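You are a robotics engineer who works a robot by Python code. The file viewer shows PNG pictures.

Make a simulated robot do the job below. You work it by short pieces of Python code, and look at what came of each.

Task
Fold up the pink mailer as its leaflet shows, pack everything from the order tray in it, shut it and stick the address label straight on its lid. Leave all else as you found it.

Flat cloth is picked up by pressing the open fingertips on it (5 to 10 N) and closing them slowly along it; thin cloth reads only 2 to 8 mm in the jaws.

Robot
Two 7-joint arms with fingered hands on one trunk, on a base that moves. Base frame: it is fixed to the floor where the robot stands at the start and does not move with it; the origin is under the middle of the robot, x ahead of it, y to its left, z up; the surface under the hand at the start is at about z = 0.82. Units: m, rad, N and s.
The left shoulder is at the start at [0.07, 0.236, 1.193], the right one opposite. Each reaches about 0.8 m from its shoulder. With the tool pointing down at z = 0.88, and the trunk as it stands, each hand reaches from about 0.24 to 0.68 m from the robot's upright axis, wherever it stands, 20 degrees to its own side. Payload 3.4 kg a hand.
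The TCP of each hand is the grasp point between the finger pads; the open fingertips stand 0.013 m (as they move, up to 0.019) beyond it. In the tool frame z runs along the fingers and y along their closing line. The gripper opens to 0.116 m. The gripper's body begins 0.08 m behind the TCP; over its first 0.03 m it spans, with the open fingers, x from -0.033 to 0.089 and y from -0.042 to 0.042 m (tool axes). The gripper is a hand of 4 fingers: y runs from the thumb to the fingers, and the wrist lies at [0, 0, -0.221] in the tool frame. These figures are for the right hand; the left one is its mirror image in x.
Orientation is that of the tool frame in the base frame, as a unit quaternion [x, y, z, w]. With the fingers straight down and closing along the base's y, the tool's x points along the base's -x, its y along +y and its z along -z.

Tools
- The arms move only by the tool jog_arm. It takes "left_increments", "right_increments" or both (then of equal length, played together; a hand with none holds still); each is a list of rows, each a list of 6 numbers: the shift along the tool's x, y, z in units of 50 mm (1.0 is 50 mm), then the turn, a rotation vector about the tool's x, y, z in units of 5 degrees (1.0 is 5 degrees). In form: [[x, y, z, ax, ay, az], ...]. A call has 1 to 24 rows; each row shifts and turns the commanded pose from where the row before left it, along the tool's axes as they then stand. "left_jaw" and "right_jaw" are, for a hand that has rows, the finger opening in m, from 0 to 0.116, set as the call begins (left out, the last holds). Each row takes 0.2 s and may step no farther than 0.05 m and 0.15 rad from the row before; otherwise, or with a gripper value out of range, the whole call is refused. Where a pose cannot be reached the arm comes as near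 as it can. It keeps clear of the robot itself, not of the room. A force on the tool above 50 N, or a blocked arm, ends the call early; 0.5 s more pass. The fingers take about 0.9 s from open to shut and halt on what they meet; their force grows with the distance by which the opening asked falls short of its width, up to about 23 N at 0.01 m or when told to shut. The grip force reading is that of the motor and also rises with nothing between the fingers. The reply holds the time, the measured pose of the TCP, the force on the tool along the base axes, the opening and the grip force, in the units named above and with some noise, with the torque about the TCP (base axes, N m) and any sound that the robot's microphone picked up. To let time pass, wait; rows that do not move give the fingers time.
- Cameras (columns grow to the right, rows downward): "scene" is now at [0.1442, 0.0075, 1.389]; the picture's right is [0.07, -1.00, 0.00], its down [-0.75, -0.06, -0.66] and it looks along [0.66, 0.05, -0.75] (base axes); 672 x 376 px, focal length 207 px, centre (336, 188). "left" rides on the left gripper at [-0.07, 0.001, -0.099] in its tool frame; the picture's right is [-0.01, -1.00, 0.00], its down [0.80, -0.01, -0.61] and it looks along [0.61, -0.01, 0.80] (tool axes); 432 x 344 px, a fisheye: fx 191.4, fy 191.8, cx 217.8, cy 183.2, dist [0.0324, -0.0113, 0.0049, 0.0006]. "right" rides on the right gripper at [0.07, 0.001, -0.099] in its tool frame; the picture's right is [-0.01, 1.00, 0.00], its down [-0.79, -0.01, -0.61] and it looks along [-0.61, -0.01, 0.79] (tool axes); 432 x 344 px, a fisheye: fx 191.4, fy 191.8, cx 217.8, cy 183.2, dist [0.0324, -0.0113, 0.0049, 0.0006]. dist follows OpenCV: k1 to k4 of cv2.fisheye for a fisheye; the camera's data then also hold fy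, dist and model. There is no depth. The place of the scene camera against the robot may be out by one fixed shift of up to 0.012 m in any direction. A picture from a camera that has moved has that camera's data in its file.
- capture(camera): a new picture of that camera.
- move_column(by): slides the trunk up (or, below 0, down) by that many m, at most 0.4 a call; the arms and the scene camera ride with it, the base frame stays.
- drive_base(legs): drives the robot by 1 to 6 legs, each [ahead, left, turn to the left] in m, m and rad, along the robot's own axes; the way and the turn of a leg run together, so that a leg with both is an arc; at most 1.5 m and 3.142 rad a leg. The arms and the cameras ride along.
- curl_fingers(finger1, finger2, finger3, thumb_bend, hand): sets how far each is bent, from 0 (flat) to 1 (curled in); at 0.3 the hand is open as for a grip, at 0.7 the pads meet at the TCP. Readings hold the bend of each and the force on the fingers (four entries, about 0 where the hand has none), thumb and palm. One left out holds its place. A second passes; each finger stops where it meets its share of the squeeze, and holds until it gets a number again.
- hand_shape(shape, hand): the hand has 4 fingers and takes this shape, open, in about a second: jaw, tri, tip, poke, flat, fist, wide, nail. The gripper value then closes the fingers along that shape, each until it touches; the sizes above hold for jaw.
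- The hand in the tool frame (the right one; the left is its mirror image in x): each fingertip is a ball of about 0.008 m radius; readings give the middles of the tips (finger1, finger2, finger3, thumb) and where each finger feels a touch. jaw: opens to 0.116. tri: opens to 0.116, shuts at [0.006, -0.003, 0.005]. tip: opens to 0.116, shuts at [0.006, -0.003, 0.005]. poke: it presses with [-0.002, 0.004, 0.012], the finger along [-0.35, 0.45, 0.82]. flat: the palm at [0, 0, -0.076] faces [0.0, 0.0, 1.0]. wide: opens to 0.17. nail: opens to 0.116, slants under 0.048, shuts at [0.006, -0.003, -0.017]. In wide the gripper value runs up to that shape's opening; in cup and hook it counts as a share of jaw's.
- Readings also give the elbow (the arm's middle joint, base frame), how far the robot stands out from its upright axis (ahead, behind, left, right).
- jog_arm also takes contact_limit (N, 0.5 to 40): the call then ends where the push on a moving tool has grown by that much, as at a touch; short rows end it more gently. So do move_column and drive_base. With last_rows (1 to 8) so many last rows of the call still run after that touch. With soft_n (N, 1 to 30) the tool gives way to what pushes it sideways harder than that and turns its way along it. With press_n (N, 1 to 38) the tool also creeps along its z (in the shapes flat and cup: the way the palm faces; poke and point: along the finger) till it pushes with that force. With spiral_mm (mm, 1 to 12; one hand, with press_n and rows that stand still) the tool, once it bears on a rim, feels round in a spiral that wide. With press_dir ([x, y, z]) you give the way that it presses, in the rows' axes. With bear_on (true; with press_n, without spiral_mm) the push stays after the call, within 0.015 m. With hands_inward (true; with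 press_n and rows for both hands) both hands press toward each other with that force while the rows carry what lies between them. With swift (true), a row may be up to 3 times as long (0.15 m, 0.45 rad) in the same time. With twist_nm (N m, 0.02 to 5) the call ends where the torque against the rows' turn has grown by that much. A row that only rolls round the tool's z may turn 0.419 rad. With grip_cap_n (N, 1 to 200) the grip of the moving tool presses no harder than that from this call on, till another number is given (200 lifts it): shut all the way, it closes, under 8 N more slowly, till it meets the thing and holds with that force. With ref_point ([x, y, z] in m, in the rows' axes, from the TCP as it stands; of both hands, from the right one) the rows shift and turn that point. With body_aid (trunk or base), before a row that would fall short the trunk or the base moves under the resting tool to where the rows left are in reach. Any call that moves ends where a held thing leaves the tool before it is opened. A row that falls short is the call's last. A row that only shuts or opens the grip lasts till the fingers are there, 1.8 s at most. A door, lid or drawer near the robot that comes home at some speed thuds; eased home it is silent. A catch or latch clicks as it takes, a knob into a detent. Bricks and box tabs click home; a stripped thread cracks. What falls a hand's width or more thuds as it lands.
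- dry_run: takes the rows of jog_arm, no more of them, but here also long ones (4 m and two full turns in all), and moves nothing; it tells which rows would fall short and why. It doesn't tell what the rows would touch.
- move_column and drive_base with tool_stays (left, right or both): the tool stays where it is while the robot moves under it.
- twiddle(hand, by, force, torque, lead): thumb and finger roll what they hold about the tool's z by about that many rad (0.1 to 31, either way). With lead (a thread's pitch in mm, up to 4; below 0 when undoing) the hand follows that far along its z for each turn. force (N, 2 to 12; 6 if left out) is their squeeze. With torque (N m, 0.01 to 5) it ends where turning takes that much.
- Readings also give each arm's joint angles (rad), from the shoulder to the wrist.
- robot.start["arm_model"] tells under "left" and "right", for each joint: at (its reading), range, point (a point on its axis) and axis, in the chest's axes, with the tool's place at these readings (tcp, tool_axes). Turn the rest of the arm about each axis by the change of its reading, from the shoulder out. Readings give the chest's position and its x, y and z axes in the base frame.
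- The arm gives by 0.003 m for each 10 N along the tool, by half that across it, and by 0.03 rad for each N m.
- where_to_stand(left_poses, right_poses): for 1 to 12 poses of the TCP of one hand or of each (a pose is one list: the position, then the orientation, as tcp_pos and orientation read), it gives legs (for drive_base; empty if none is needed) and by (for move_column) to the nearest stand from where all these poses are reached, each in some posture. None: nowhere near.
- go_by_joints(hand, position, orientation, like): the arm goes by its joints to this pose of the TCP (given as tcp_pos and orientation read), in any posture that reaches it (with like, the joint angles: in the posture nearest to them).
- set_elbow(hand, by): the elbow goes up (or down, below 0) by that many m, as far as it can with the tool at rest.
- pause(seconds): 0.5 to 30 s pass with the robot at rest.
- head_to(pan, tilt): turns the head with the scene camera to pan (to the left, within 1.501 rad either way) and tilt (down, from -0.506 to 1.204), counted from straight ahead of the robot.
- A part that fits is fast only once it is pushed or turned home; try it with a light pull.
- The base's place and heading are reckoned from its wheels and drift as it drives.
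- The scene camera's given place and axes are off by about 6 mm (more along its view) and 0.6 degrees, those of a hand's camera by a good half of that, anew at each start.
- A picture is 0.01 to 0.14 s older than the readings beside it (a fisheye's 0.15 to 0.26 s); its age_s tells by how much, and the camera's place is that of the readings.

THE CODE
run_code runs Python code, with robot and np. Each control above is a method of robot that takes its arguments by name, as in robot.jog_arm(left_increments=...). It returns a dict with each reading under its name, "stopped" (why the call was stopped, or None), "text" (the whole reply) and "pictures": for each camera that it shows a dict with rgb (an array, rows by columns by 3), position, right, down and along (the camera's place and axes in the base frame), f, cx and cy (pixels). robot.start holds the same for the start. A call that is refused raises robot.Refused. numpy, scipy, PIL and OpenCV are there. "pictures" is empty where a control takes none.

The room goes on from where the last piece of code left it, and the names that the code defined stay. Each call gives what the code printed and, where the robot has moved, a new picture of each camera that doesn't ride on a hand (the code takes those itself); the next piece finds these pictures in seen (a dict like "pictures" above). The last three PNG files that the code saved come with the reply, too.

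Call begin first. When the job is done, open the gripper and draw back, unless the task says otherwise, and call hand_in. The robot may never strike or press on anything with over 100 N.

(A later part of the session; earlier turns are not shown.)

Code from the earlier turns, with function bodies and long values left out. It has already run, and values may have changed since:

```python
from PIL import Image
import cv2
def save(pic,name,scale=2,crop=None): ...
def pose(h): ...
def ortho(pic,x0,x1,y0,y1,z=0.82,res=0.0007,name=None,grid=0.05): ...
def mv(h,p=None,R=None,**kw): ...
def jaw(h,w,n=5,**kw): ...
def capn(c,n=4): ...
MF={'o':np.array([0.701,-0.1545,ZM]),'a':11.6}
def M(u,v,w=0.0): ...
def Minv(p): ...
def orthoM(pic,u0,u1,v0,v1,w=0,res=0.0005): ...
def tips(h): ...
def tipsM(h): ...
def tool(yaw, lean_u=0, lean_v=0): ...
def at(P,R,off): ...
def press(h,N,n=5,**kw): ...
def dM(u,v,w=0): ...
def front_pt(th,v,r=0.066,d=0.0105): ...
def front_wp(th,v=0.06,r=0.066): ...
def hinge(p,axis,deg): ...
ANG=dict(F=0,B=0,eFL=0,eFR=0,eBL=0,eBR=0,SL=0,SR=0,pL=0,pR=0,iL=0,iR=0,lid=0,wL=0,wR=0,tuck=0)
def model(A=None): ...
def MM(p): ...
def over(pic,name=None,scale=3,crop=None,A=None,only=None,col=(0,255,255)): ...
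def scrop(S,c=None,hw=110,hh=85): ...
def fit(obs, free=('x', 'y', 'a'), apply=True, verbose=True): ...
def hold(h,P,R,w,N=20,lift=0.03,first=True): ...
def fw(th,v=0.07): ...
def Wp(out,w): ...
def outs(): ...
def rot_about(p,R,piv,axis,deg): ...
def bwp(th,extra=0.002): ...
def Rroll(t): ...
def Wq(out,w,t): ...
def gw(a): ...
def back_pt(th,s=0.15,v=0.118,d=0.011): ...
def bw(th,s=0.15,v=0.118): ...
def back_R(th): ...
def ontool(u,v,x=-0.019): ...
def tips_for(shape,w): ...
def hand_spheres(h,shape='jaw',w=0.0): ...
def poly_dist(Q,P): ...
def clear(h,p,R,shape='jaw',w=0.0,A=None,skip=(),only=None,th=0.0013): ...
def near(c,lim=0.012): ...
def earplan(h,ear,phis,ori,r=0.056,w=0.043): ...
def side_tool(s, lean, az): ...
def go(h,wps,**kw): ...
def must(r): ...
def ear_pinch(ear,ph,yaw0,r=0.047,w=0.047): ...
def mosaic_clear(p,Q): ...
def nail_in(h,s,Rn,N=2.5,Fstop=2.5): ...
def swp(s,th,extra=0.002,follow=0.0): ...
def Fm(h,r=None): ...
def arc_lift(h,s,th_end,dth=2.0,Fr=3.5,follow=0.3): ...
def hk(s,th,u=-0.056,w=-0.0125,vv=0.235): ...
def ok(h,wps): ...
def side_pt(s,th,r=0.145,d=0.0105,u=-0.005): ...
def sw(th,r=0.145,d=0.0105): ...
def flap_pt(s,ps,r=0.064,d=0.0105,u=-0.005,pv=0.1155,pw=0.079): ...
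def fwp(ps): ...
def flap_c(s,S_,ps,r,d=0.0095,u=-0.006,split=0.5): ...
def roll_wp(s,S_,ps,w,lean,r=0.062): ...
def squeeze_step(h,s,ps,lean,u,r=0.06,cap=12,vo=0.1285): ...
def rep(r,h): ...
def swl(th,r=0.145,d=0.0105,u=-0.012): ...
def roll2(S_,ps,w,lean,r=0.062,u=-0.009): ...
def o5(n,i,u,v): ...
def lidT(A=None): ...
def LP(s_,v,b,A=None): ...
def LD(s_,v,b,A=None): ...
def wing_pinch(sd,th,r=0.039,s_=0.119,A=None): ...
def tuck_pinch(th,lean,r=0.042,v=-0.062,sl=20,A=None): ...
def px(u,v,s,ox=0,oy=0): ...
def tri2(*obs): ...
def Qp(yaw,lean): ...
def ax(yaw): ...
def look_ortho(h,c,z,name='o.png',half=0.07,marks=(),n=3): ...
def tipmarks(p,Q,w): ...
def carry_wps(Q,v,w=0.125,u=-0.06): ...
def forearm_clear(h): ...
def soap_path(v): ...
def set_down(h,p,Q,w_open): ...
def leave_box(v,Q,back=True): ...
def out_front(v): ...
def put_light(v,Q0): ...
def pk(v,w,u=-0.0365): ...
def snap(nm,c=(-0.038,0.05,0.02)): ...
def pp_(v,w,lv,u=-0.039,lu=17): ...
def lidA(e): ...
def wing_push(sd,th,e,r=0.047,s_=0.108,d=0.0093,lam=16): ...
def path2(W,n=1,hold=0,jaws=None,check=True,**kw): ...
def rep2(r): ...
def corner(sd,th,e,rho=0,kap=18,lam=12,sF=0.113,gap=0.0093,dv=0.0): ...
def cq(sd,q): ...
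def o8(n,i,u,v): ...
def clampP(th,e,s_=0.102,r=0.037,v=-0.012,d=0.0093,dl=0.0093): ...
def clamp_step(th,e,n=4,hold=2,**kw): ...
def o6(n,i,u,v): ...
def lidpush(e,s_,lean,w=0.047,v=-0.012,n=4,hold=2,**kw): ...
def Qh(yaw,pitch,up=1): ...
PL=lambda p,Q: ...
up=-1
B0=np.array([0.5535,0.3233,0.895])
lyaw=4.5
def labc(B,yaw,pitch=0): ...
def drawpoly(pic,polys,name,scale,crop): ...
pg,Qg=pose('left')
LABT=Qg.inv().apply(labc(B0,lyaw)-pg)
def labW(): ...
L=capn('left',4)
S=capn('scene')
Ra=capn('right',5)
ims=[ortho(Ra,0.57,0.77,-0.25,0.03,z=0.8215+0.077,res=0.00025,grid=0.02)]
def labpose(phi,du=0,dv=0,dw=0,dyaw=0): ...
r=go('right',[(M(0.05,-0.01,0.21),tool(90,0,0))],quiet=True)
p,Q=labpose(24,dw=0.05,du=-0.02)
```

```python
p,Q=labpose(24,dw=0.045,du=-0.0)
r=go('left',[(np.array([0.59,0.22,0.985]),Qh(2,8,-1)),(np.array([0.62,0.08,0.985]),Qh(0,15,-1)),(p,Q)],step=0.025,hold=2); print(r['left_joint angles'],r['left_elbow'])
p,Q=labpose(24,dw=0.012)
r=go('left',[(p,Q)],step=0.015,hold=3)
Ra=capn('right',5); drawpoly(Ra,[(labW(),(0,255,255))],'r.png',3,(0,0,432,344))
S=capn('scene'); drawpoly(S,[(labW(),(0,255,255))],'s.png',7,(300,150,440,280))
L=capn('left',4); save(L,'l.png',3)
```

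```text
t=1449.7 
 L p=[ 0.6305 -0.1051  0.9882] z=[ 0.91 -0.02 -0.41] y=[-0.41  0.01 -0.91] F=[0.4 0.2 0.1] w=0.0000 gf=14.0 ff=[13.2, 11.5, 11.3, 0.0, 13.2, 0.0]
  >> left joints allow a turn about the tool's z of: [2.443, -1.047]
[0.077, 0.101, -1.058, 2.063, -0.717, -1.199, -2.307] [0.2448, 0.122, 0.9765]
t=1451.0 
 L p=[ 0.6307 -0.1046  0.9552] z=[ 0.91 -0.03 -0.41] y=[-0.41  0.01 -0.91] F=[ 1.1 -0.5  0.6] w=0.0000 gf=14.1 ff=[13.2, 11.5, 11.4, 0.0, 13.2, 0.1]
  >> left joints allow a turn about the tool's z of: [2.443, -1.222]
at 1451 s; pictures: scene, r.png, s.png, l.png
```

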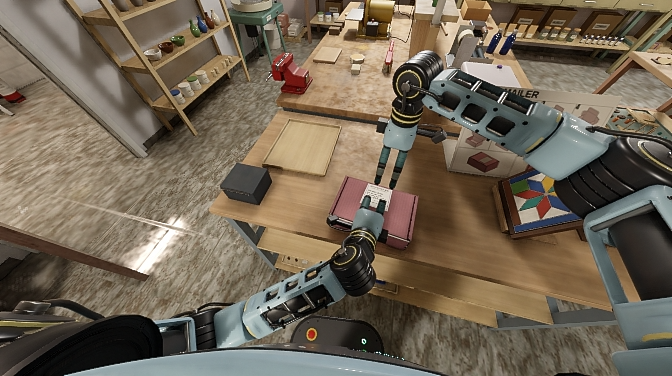

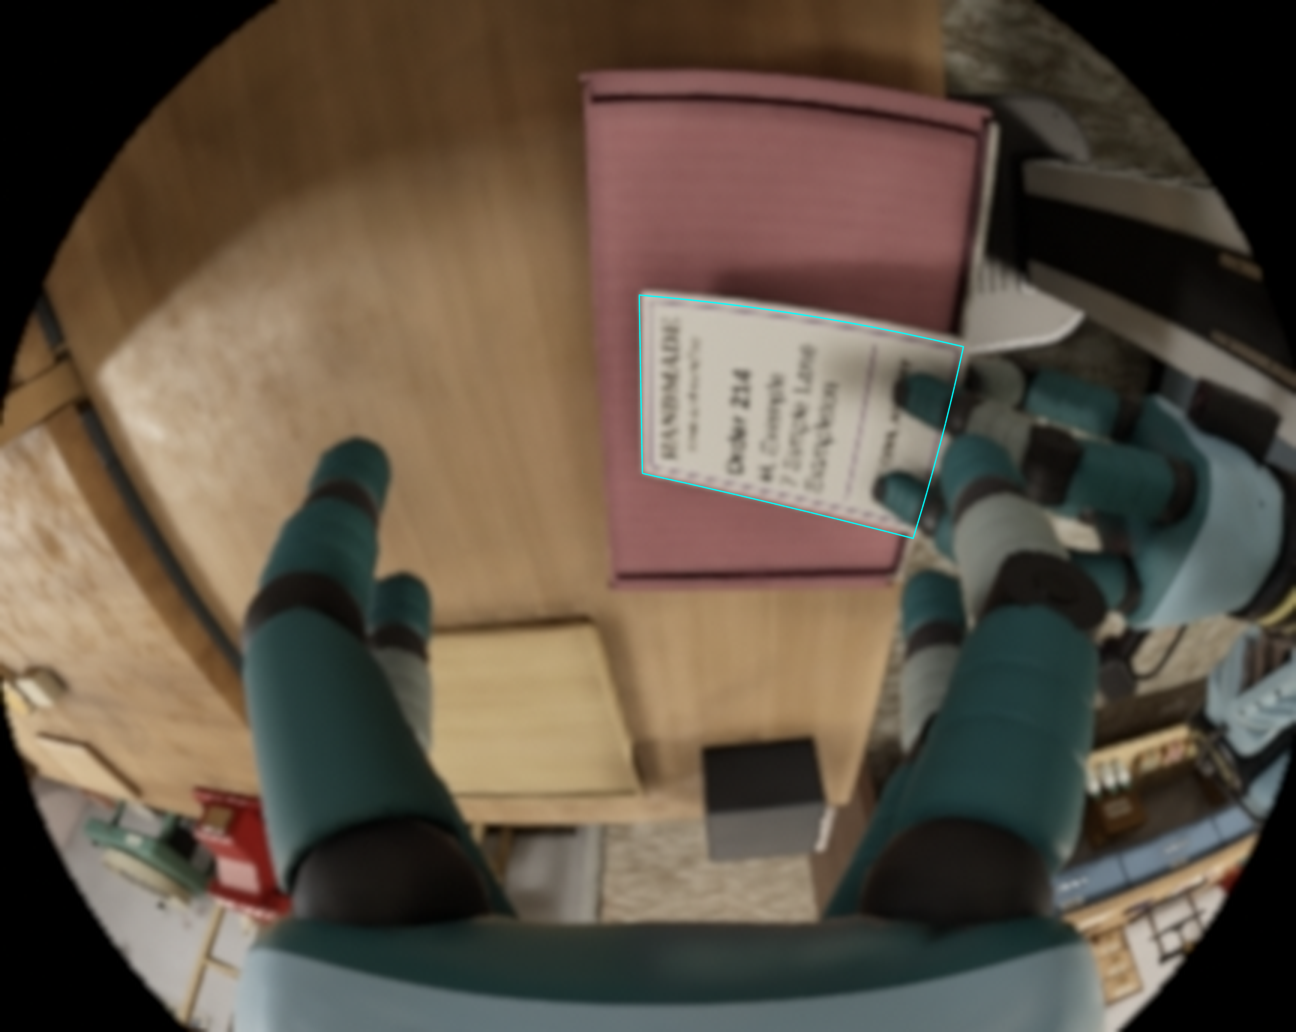

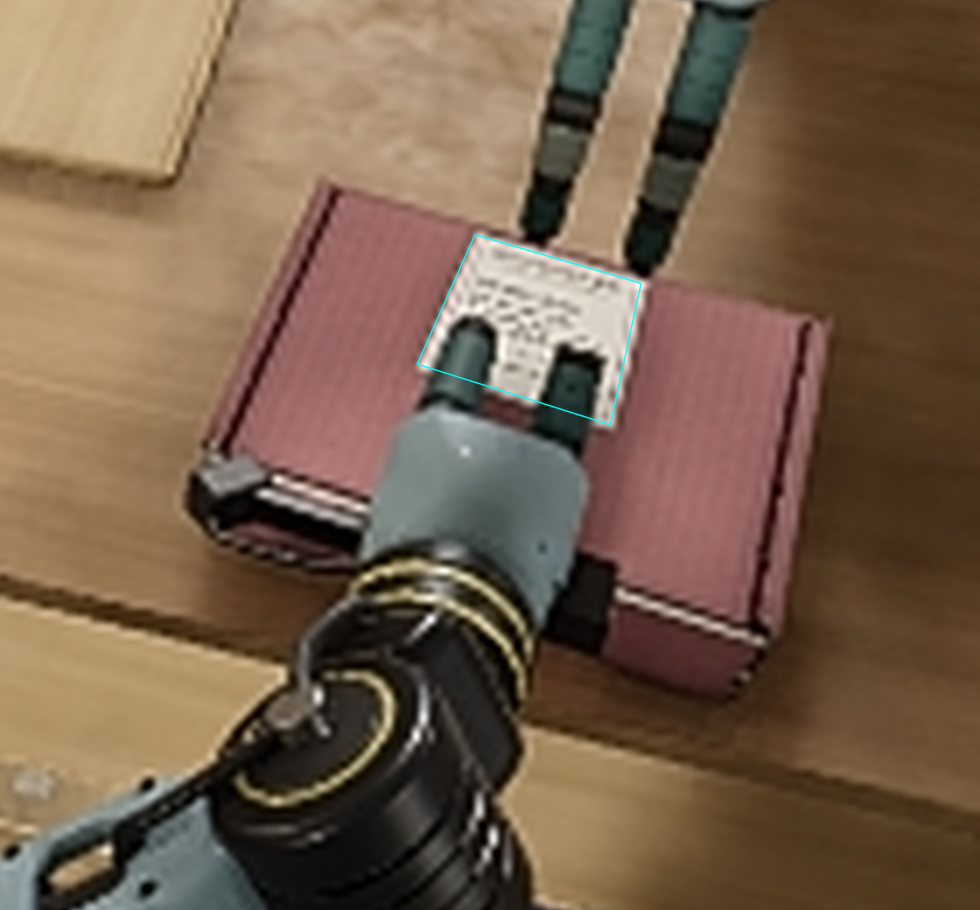

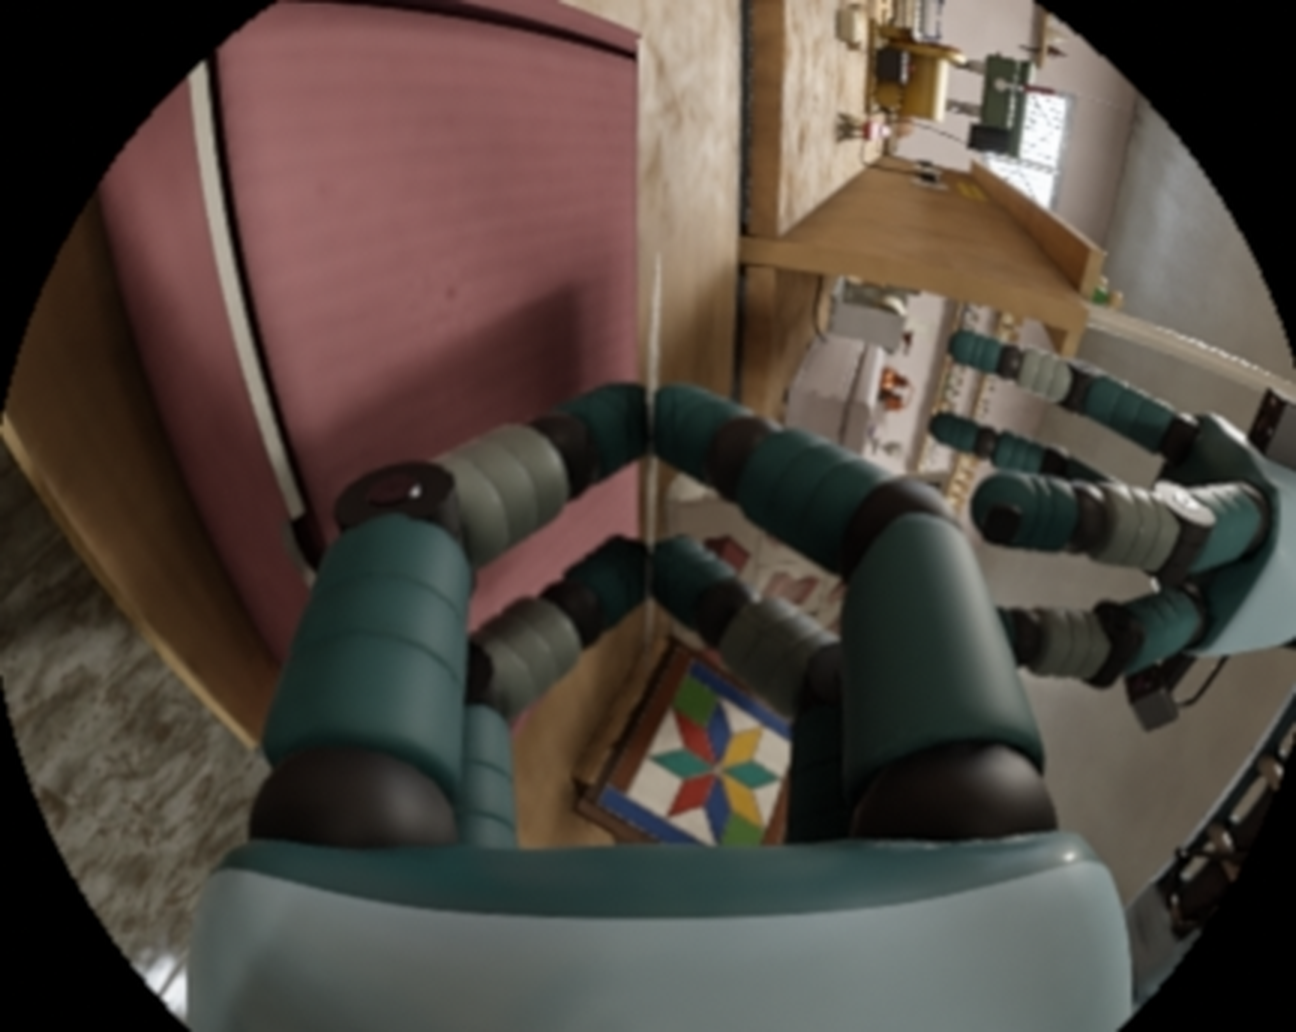

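```python
p,Q=labpose(23,dw=0.0035)
r=go('left',[(p,Q)],step=0.005,hold=3)
r=go('right',[(M(0.05,0.045,0.19),tool(90,0,0))],quiet=True,hold=3)
Ra=capn('right',6)
def orthoplot(pic,w,name,res=0.00025,polys=()):
    im=np.ascontiguousarray(orthoM(pic,-0.1,0.1,-0.14,0.14,w=w,res=res)); ov=im.copy()
    f=lambda u,v:(int(round((0.14-v)/res*16)),int(round((0.1-u)/res*16)))
    for g in np.arange(-0.12,0.121,0.02): cv2.line(ov,f(-0.1,g),f(0.1,g),(0,255,255),1,cv2.LINE_AA,4)
    for g in np.arange(-0.08,0.081,0.02): cv2.line(ov,f(g,-0.14),f(g,0.14),(0,255,255),1,cv2.LINE_AA,4)
    im=cv2.addWeighted(im,0.8,ov,0.2,0)
    for pts,col in polys: cv2.polylines(im,[np.array([f(*q[:2]) for q in pts],np.int32)],True,col,1,cv2.LINE_AA,4)
    Image.fromarray(im).save(name)
tgt=[(0.0577,0.0381),(0.0577,-0.0381),(-0.0567,-0.0381),(-0.0567,0.0381)]
orthoplot(Ra,0.078,'o.png',polys=[(tgt,(0,255,0))])
drawpoly(Ra,[(labW(),(0,255,255))],'r.png',3,(0,0,432,344))
print(np.array([Minv(q) for q in labW()]))
```

```text
t=1452.6 
 L p=[ 0.6287 -0.1051  0.9428] z=[ 0.92 -0.03 -0.39] y=[-0.39  0.01 -0.92] F=[0.4 0.2 0.1] w=0.0000 gf=14.4 ff=[13.2, 11.5, 11.4, 0.0, 13.2, 0.0]
  >> left joints allow a turn about the tool's z of: [2.443, -1.396]
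[[-0.0479  0.0385  0.1235]
 [-0.048  -0.0377  0.1235]
 [ 0.0574 -0.0379  0.0794]
 [ 0.0576  0.0383  0.0794]]
at 1454 s; pictures: scene, o.png, r.png
```

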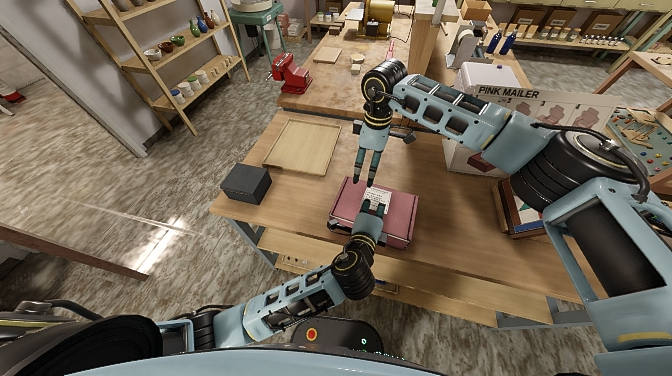

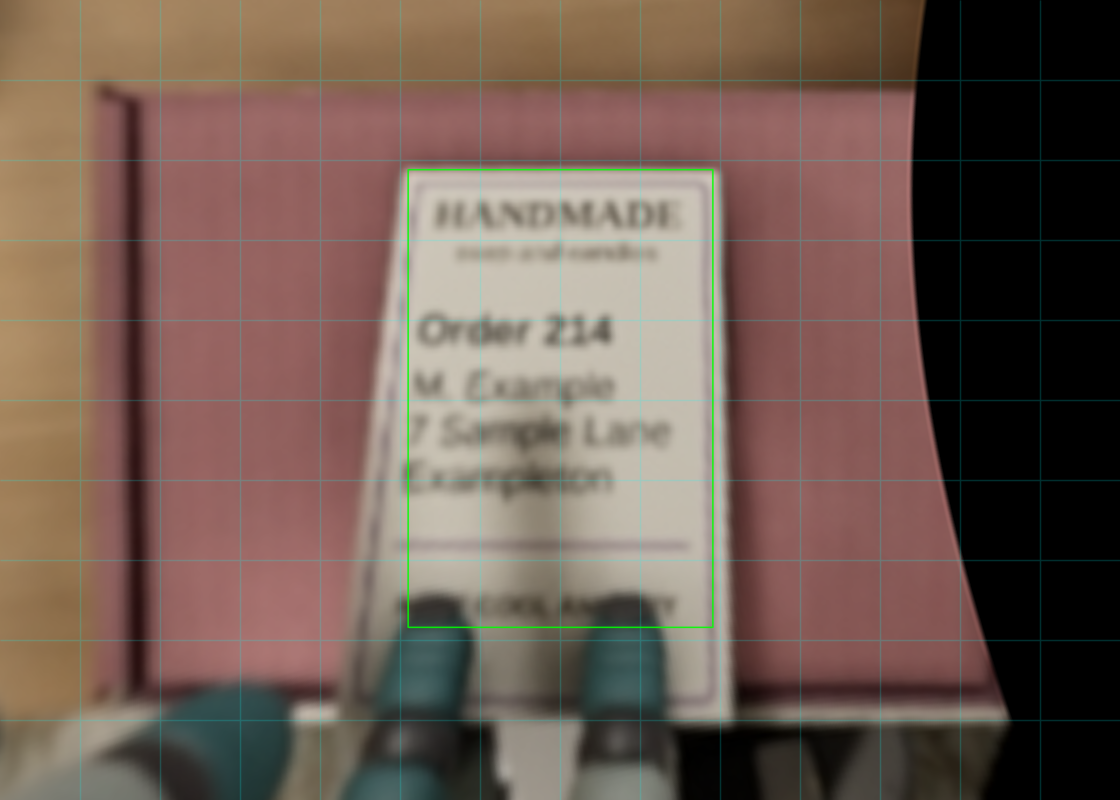

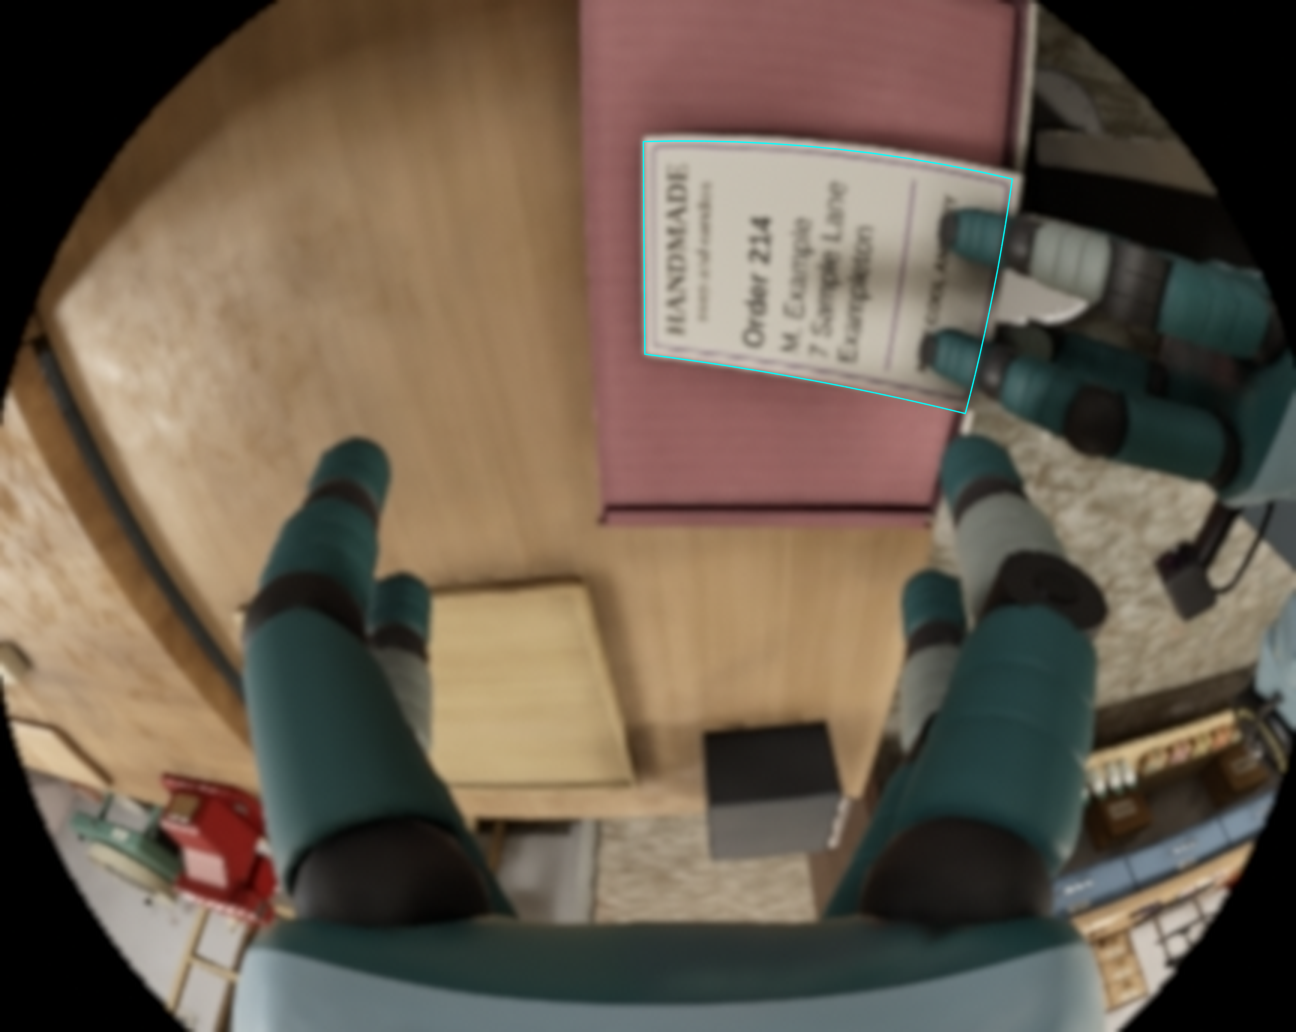

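```python
r=go('right',[(M(0.055,-0.005,0.18),tool(90,0,0))],quiet=True,hold=3)
Rb=capn('right',6); orthoplot(Rb,0.079,'o.png',polys=[(tgt,(0,255,0))])
S=capn('scene',6); orthoplot(S,0.079,'o2.png',polys=[(tgt,(0,255,0))])
for pic in (Rb,S):
    im=orthoM(pic,0.049,0.055,-0.14,0.14,w=0.079,res=0.00025).astype(float).mean(0)
    g=im[:,1]; vs=0.14-0.00025*np.arange(len(g)); from scipy.ndimage import gaussian_filter1d as gf
    d=gf(g,3,order=1); il=np.argmax(d[300:560])+300; ir=np.argmin(d[560:820])+560
    dl=np.argmin(gf(im[:,0],2)[100:200])+100; dr=np.argmin(gf(im[:,0],2)[930:1040])+930
    print('label',vs[il].round(4),vs[ir].round(4),'c',((vs[il]+vs[ir])/2).round(4),'gaps',vs[dl].round(4),vs[dr].round(4),'c',((vs[dl]+vs[dr])/2).round(4))
```

```text
label 0.0403 -0.04 c 0.0001 gaps 0.1035 -0.1123 c -0.0044
label 0.0113 -0.0402 c -0.0145 gaps 0.1073 -0.1123 c -0.0025
at 1455 s; pictures: scene, o.png, o2.png
```

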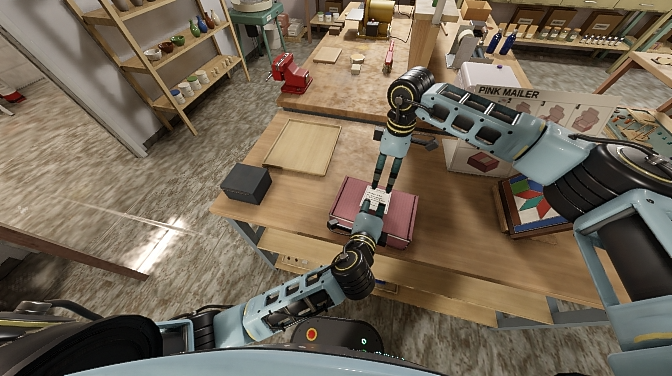

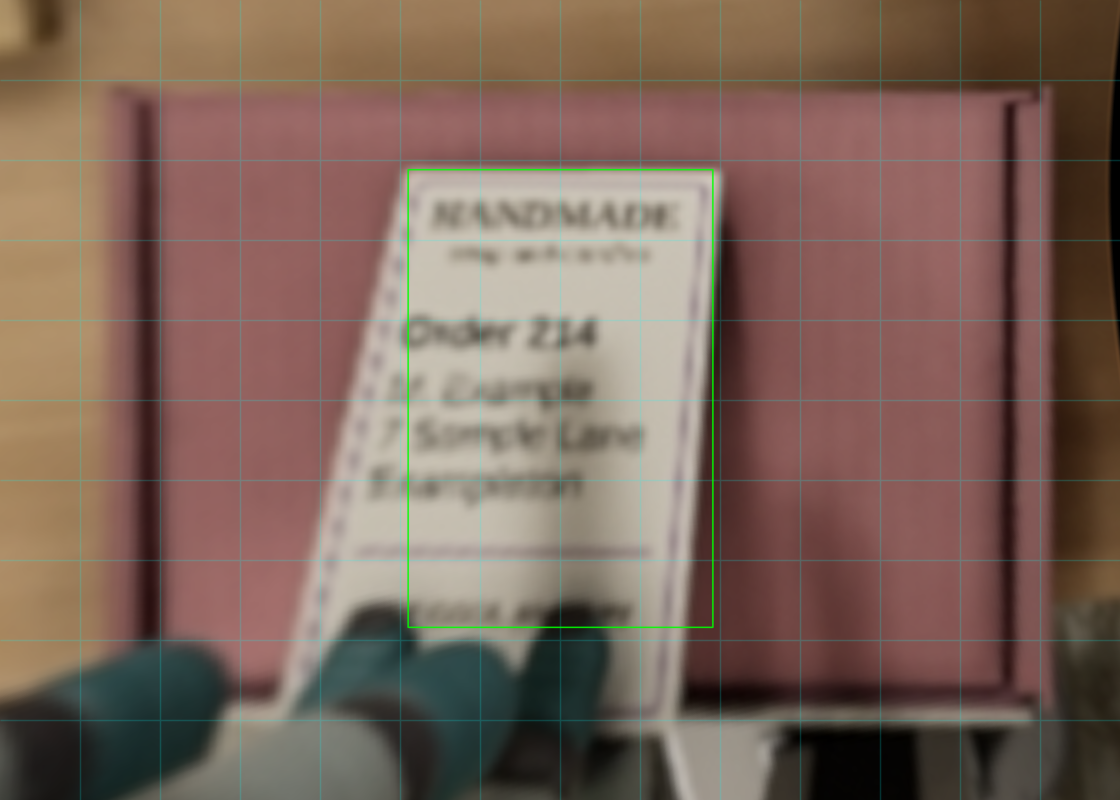

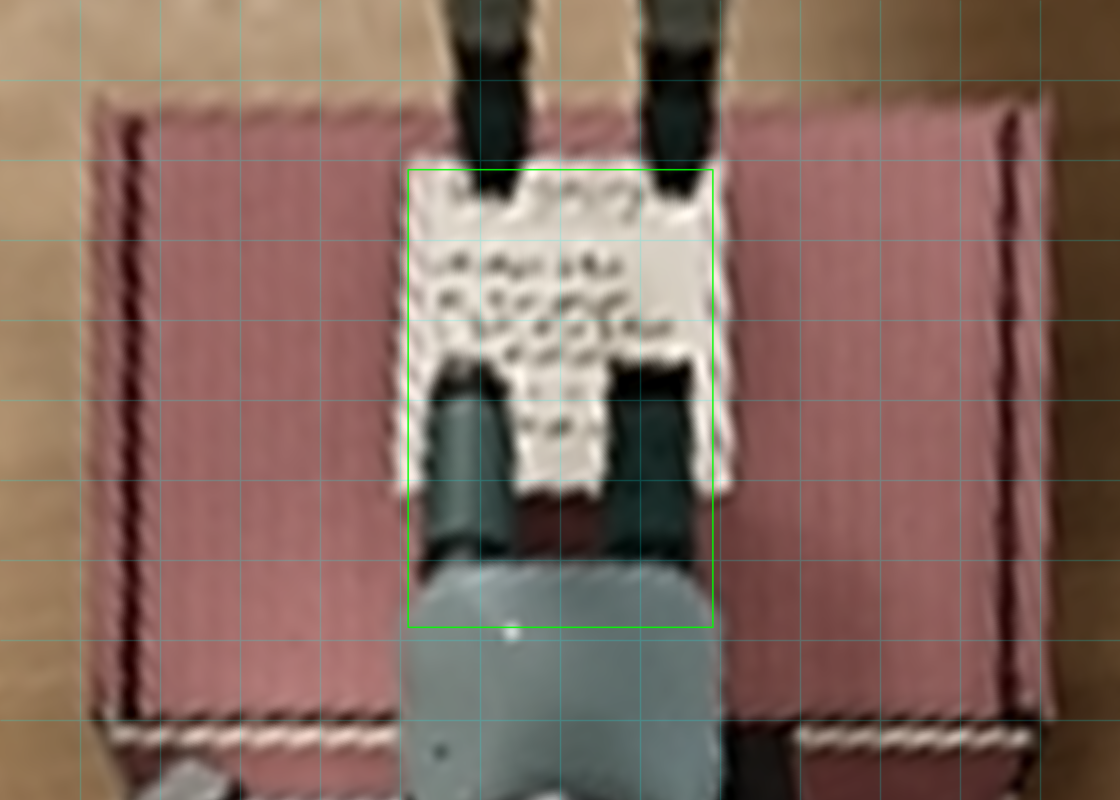

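```python
MF['o']=M(0.0005,-0.0022,0)
L0=capn('left',4)
p,Q=labpose(23,dw=0.003); r=go('left',[(p,Q)],n=2,hold=3,quiet=True)
ims=[]
for dw in (0.0005,-0.0015):
    p,Q=labpose(23,dw=dw); r=go('left',[(p,Q)],n=2,hold=3,quiet=True)
    print(dw,np.array([Minv(q) for q in labW()])[2:].round(4).tolist(),Fm('left').round(1),r['left_finger forces'],[l for l in r['text'].split('\n') if 'heard' in l])
    L=capn('left',4); ims.append(L)
Image.fromarray(np.hstack([np.array(Image.fromarray(x['rgb'][70:150,190:240]).resize((400,640),Image.LANCZOS)) for x in [L0]+ims])).save('l.png')
Rb=capn('right',6); orthoplot(Rb,0.076,'o.png',polys=[(tgt,(0,255,0))])
```

```text
0.0005 [[0.0571, -0.0362, 0.0777], [0.0572, 0.04, 0.0779]] [-0.1 -0.2  0.3] [14.0, 11.4, 11.3, 0.0, 13.8, 0.1] []
-0.0015 [[0.0574, -0.0383, 0.0753], [0.0576, 0.0379, 0.0755]] [0.2 0.2 0.9] [13.9, 11.3, 11.3, 0.1, 13.9, 0.0] []
at 1458 s; pictures: scene, l.png, o.png
```

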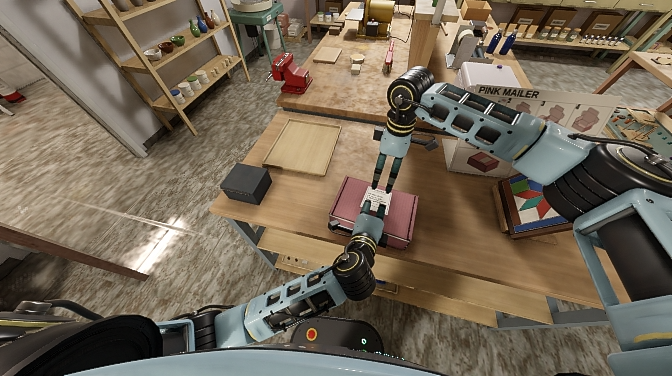

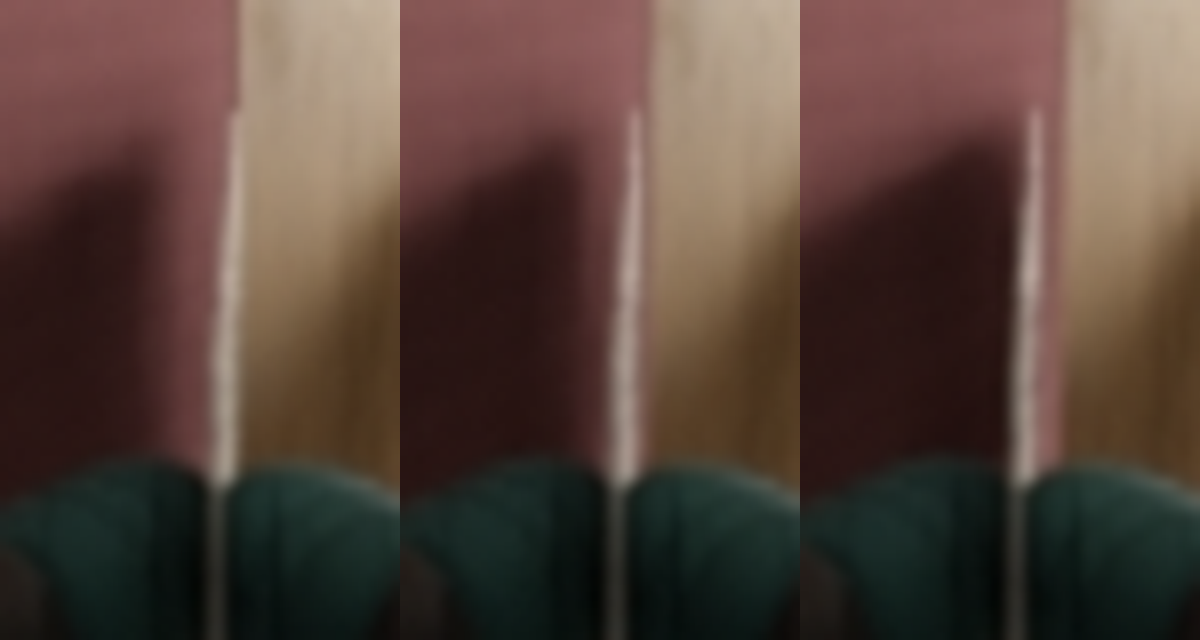

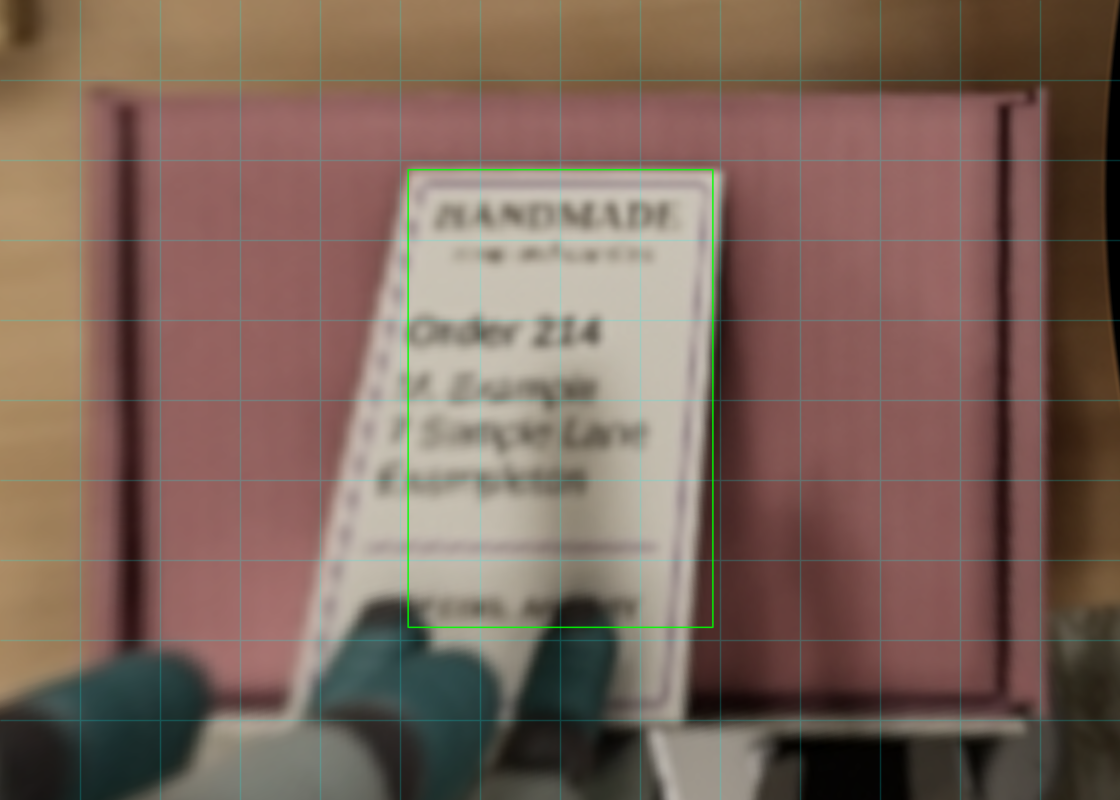

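```python
p,Q=labpose(23,dw=-0.003); r=go('left',[(p,Q)],n=2,hold=3,quiet=True)
print(np.array([Minv(q) for q in labW()])[2:].round(4).tolist(),Fm('left').round(1))
L1=capn('left',4)
r=go('right',[(M(0.057,0,0.16),tool(90,0,0))],jaw=0.002,quiet=True,hold=5,grip_cap_n=200)
r=go('right',[(M(0.055,0,0.103),tool(90,0,0))],quiet=True,hold=3,step=0.012)
print(tipsM('right'))
L=capn('left',4); ims=[L0,L1,L]
Image.fromarray(np.hstack([np.array(Image.fromarray(x['rgb'][70:150,190:240]).resize((400,640),Image.LANCZOS)) for x in ims])).save('l.png')
Rb=capn('right',4); save(Rb,'r.png',3)
```

```text
[[0.0579, -0.0398, 0.0745], [0.0579, 0.0364, 0.0745]] [ 0.3 -0.1  0.5]
[[ 0.0457 -0.0177  0.0961]
 [ 0.0463  0.0201  0.0969]
 [ 0.0651  0.0206  0.0969]
 [ 0.0603 -0.018   0.0965]]
at 1464 s; pictures: scene, l.png, r.png
```

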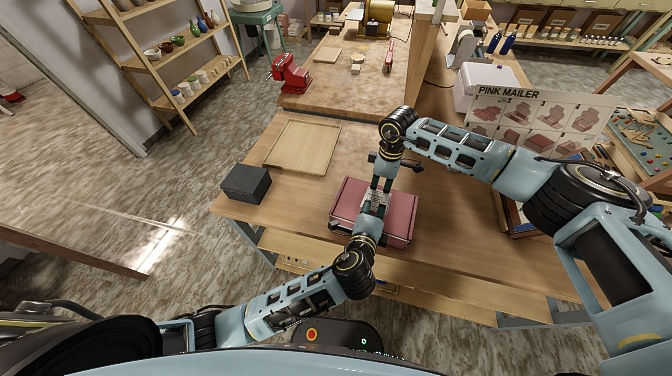

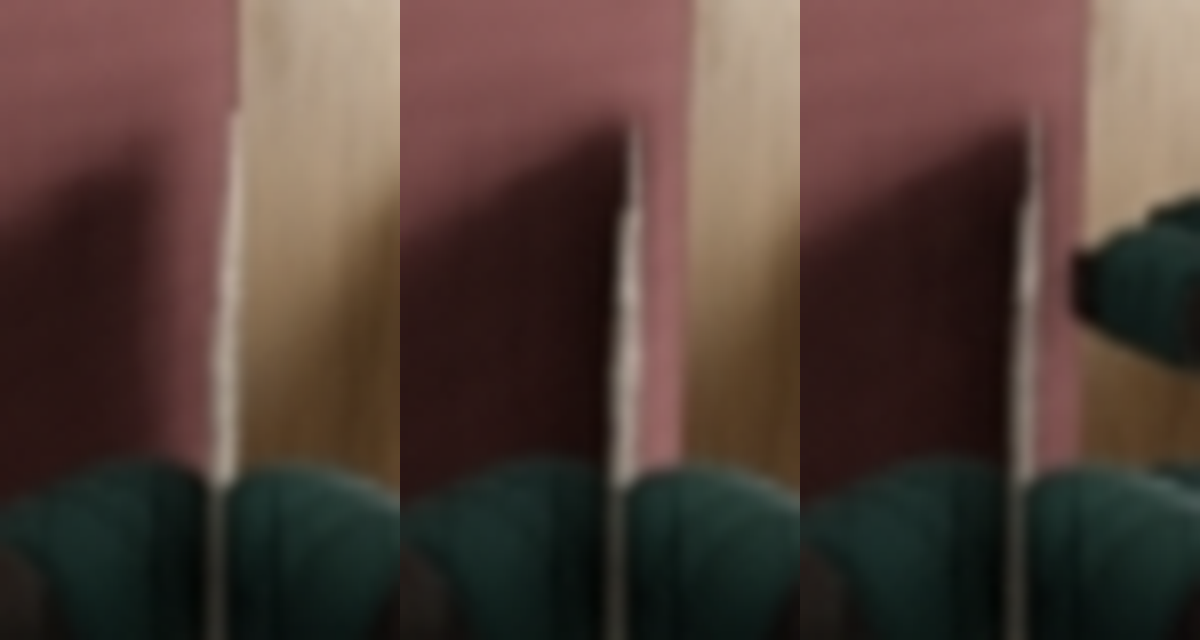

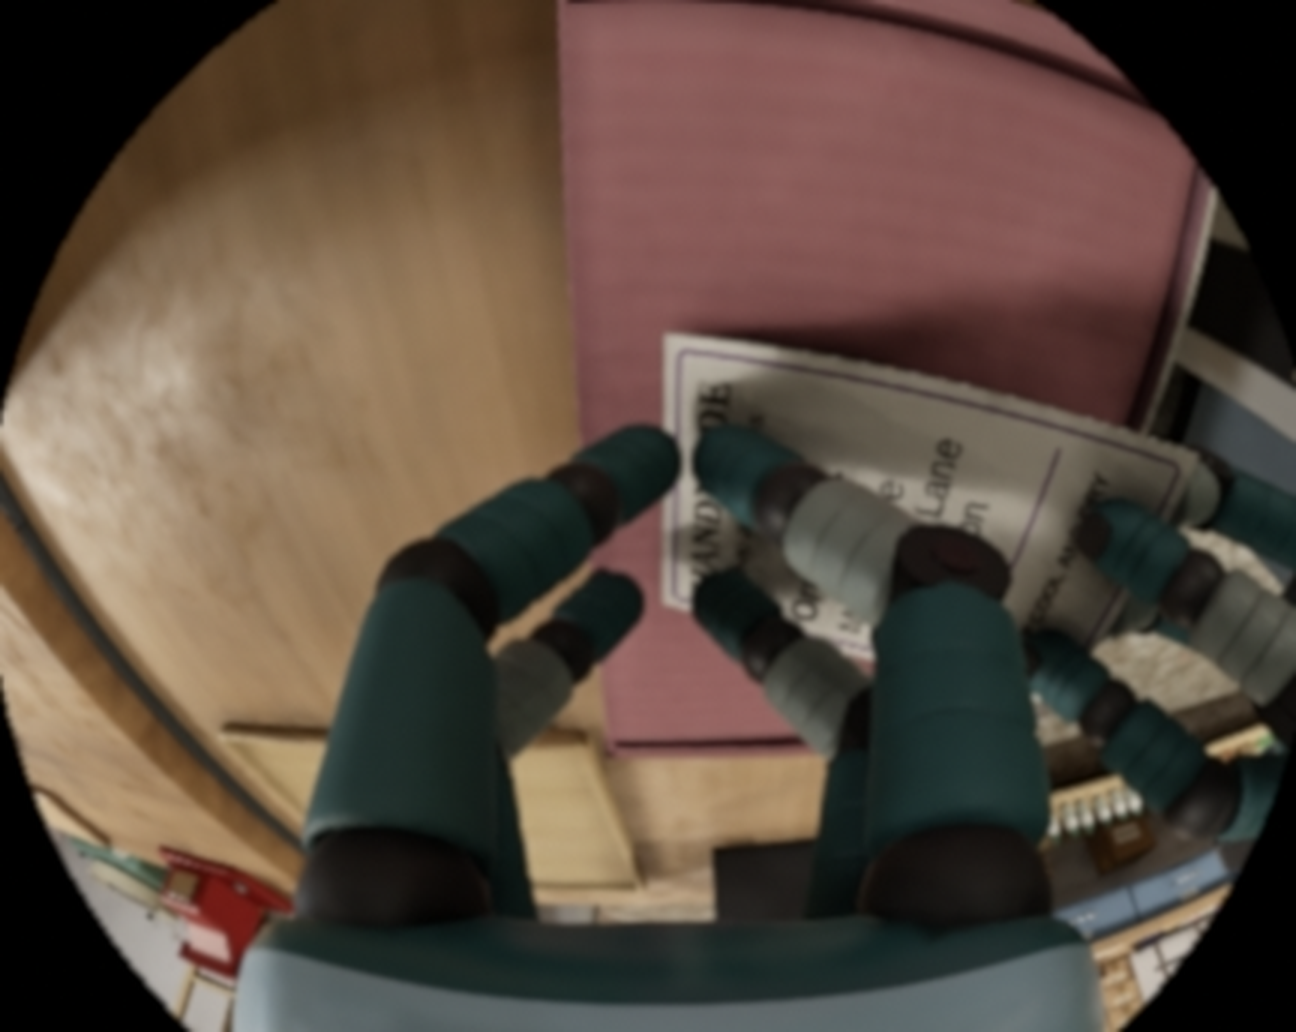

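```python
p,Q=pose('right')
r=mv('right',p+[0,0,-0.006],Q,step=0.002,contact_limit=1.5,quiet=True); print(r['stopped'],tipsM('right')[:2].mean(0))
r=press('right',3,n=6,bear_on=True); print(tipsM('right')); print(Fm('left'),[l for l in r['text'].split('\n') if 'heard' in l])
L=capn('left',4); save(L,'l.png',5,(130,40,330,260))
Rb=capn('right',4); save(Rb,'r.png',3)
```

```text
None [ 0.0483 -0.0003  0.0916]
t=1466.2 
 R p=[ 0.7271 -0.1095  0.9152] z=[ 0.  0. -1.] y=[-1.    0.03 -0.  ] F=[1.2 0.1 3.5] w=0.0000 gf=23.5 ff=[0.1, 0.0, 0.0, 0.0, 0.0, 0.0]
  >> right joints allow a turn about the tool's z of: [1.92, -4.189]
[[ 0.0504 -0.0179  0.0889]
 [ 0.0511  0.02    0.0895]
 [ 0.061   0.0206  0.0889]
 [ 0.0592 -0.0179  0.0891]]
[-0.4966 -0.1157  0.1   ] []
at 1466 s; pictures: scene, l.png, r.png
```

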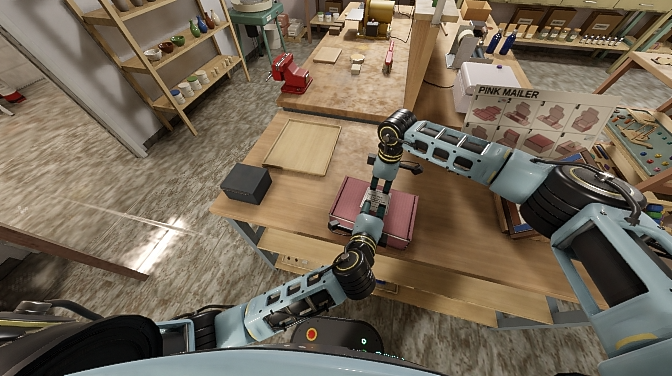

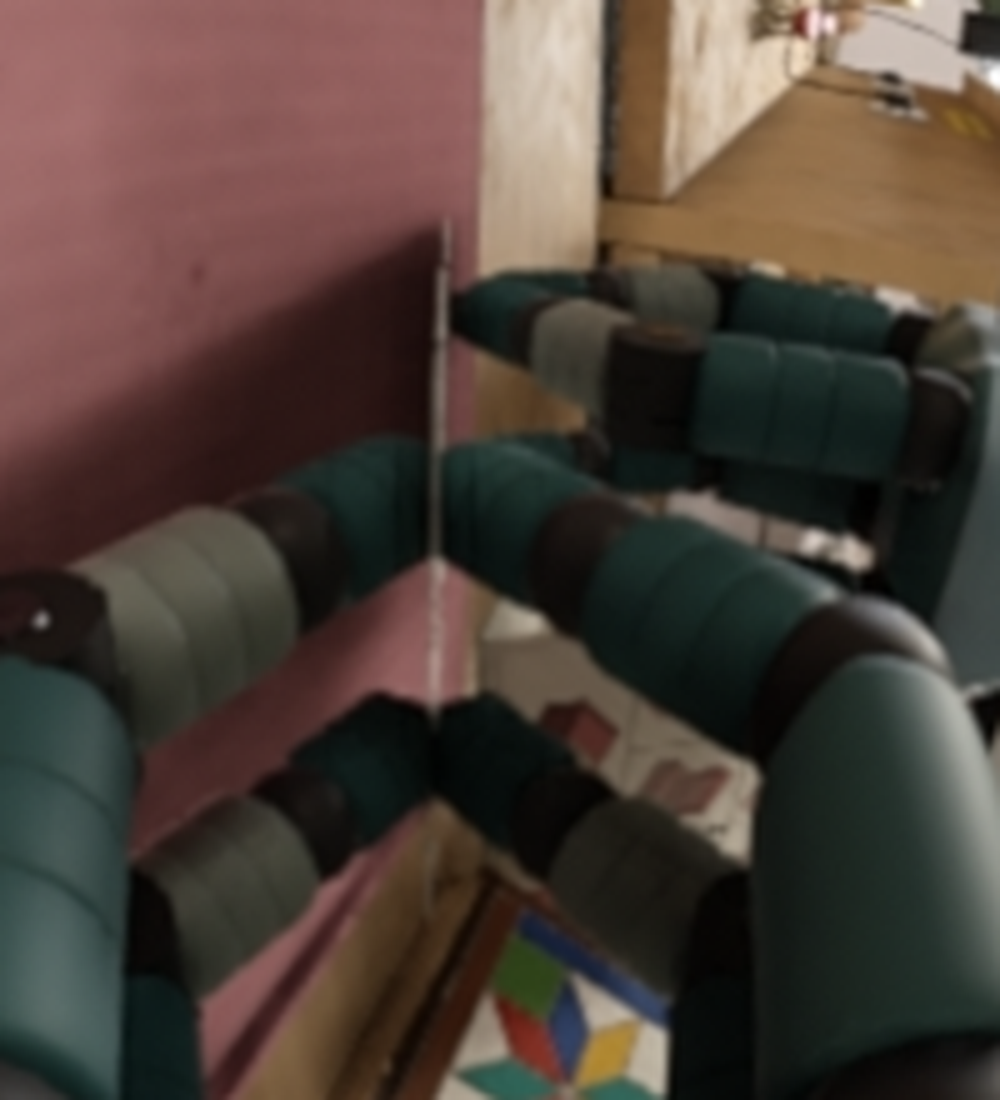

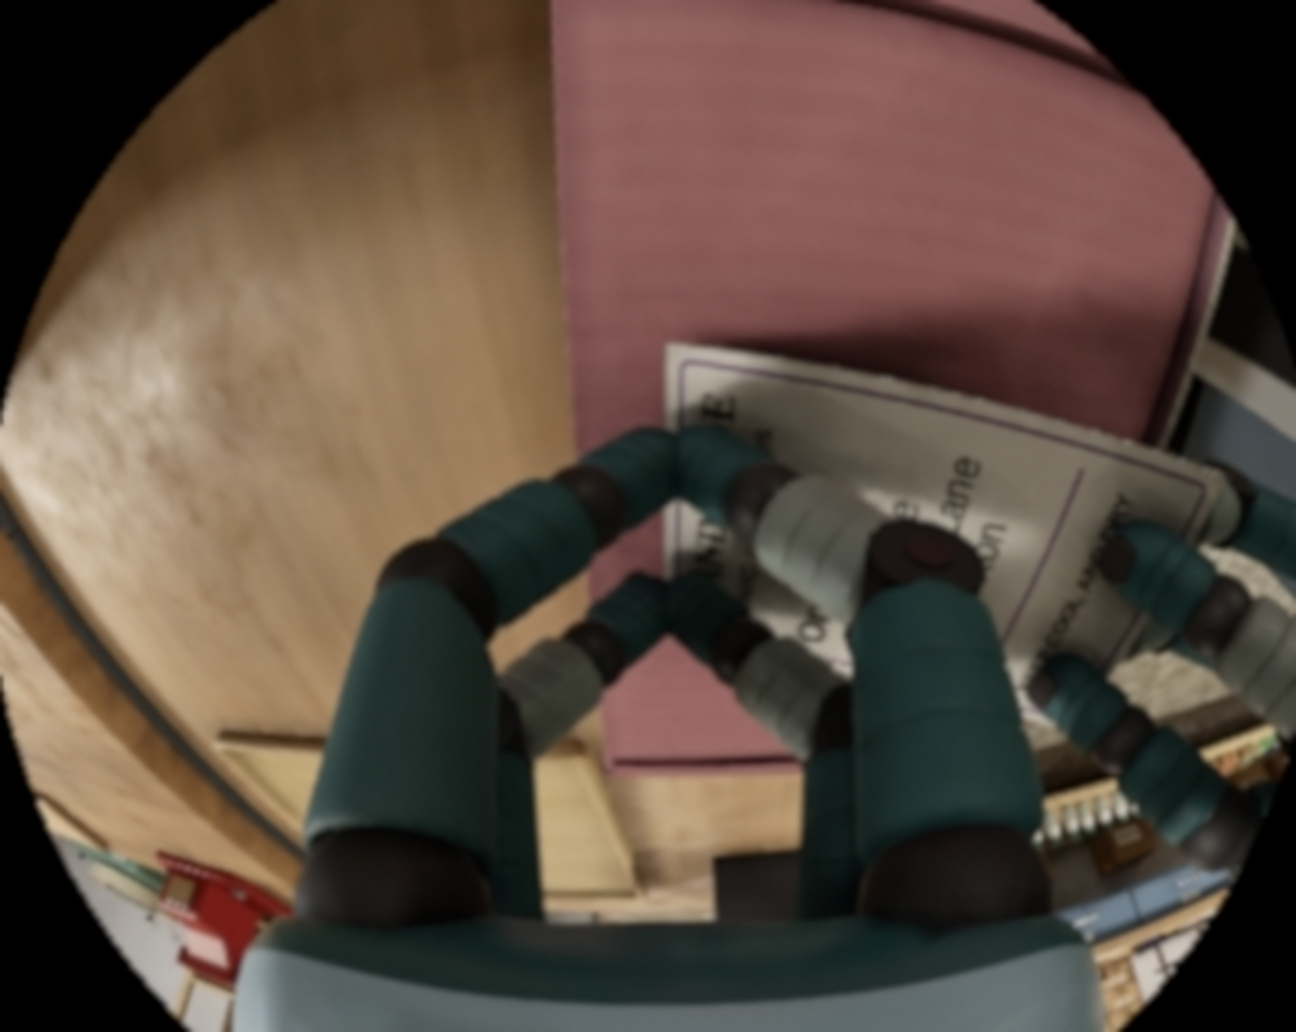

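```python
r=jaw('left',0.009,n=5); print(Fm('right'),tipsM('right').mean(0),r.get('right_still pressing with'))
La=capn('left',3)
p,Q=pose('left'); zt=Q.apply([0,0,1])
r=mv('left',p-zt*0.008,Q,n=3,hold=2,quiet=True); print(Fm('left').round(1),Fm('right').round(1),r['left_finger forces'],r['stopped'])
Lb=capn('left',3)
Image.fromarray(np.hstack([np.array(Image.fromarray(x['rgb'][40:260,130:290]).resize((640,880),Image.LANCZOS)) for x in (La,Lb)])).save('l.png')
Rb=capn('right',4); save(Rb,'r.png',3)
```

```text
t=1468.0 
 L p=[ 0.6296 -0.1082  0.9371] z=[ 0.92 -0.03 -0.4 ] y=[-0.4   0.01 -0.92] F=[0.2 0.1 0.2] w=0.0078 gf=0.2 ff=[0.1, 0.1, 0.0, 0.0, 0.0, 0.1]
  >> left joints allow a turn about the tool's z of: [2.443, -1.396]
[ 1.0215 -0.6682  3.2   ] [0.0554 0.0013 0.0889] 3
[-0.3 -0.8  0. ] [ 0.1 -0.9  2.5] [0.0, 0.1, 0.0, 0.0, 0.1, 0.0] None
at 1469 s; pictures: scene, l.png, r.png
```

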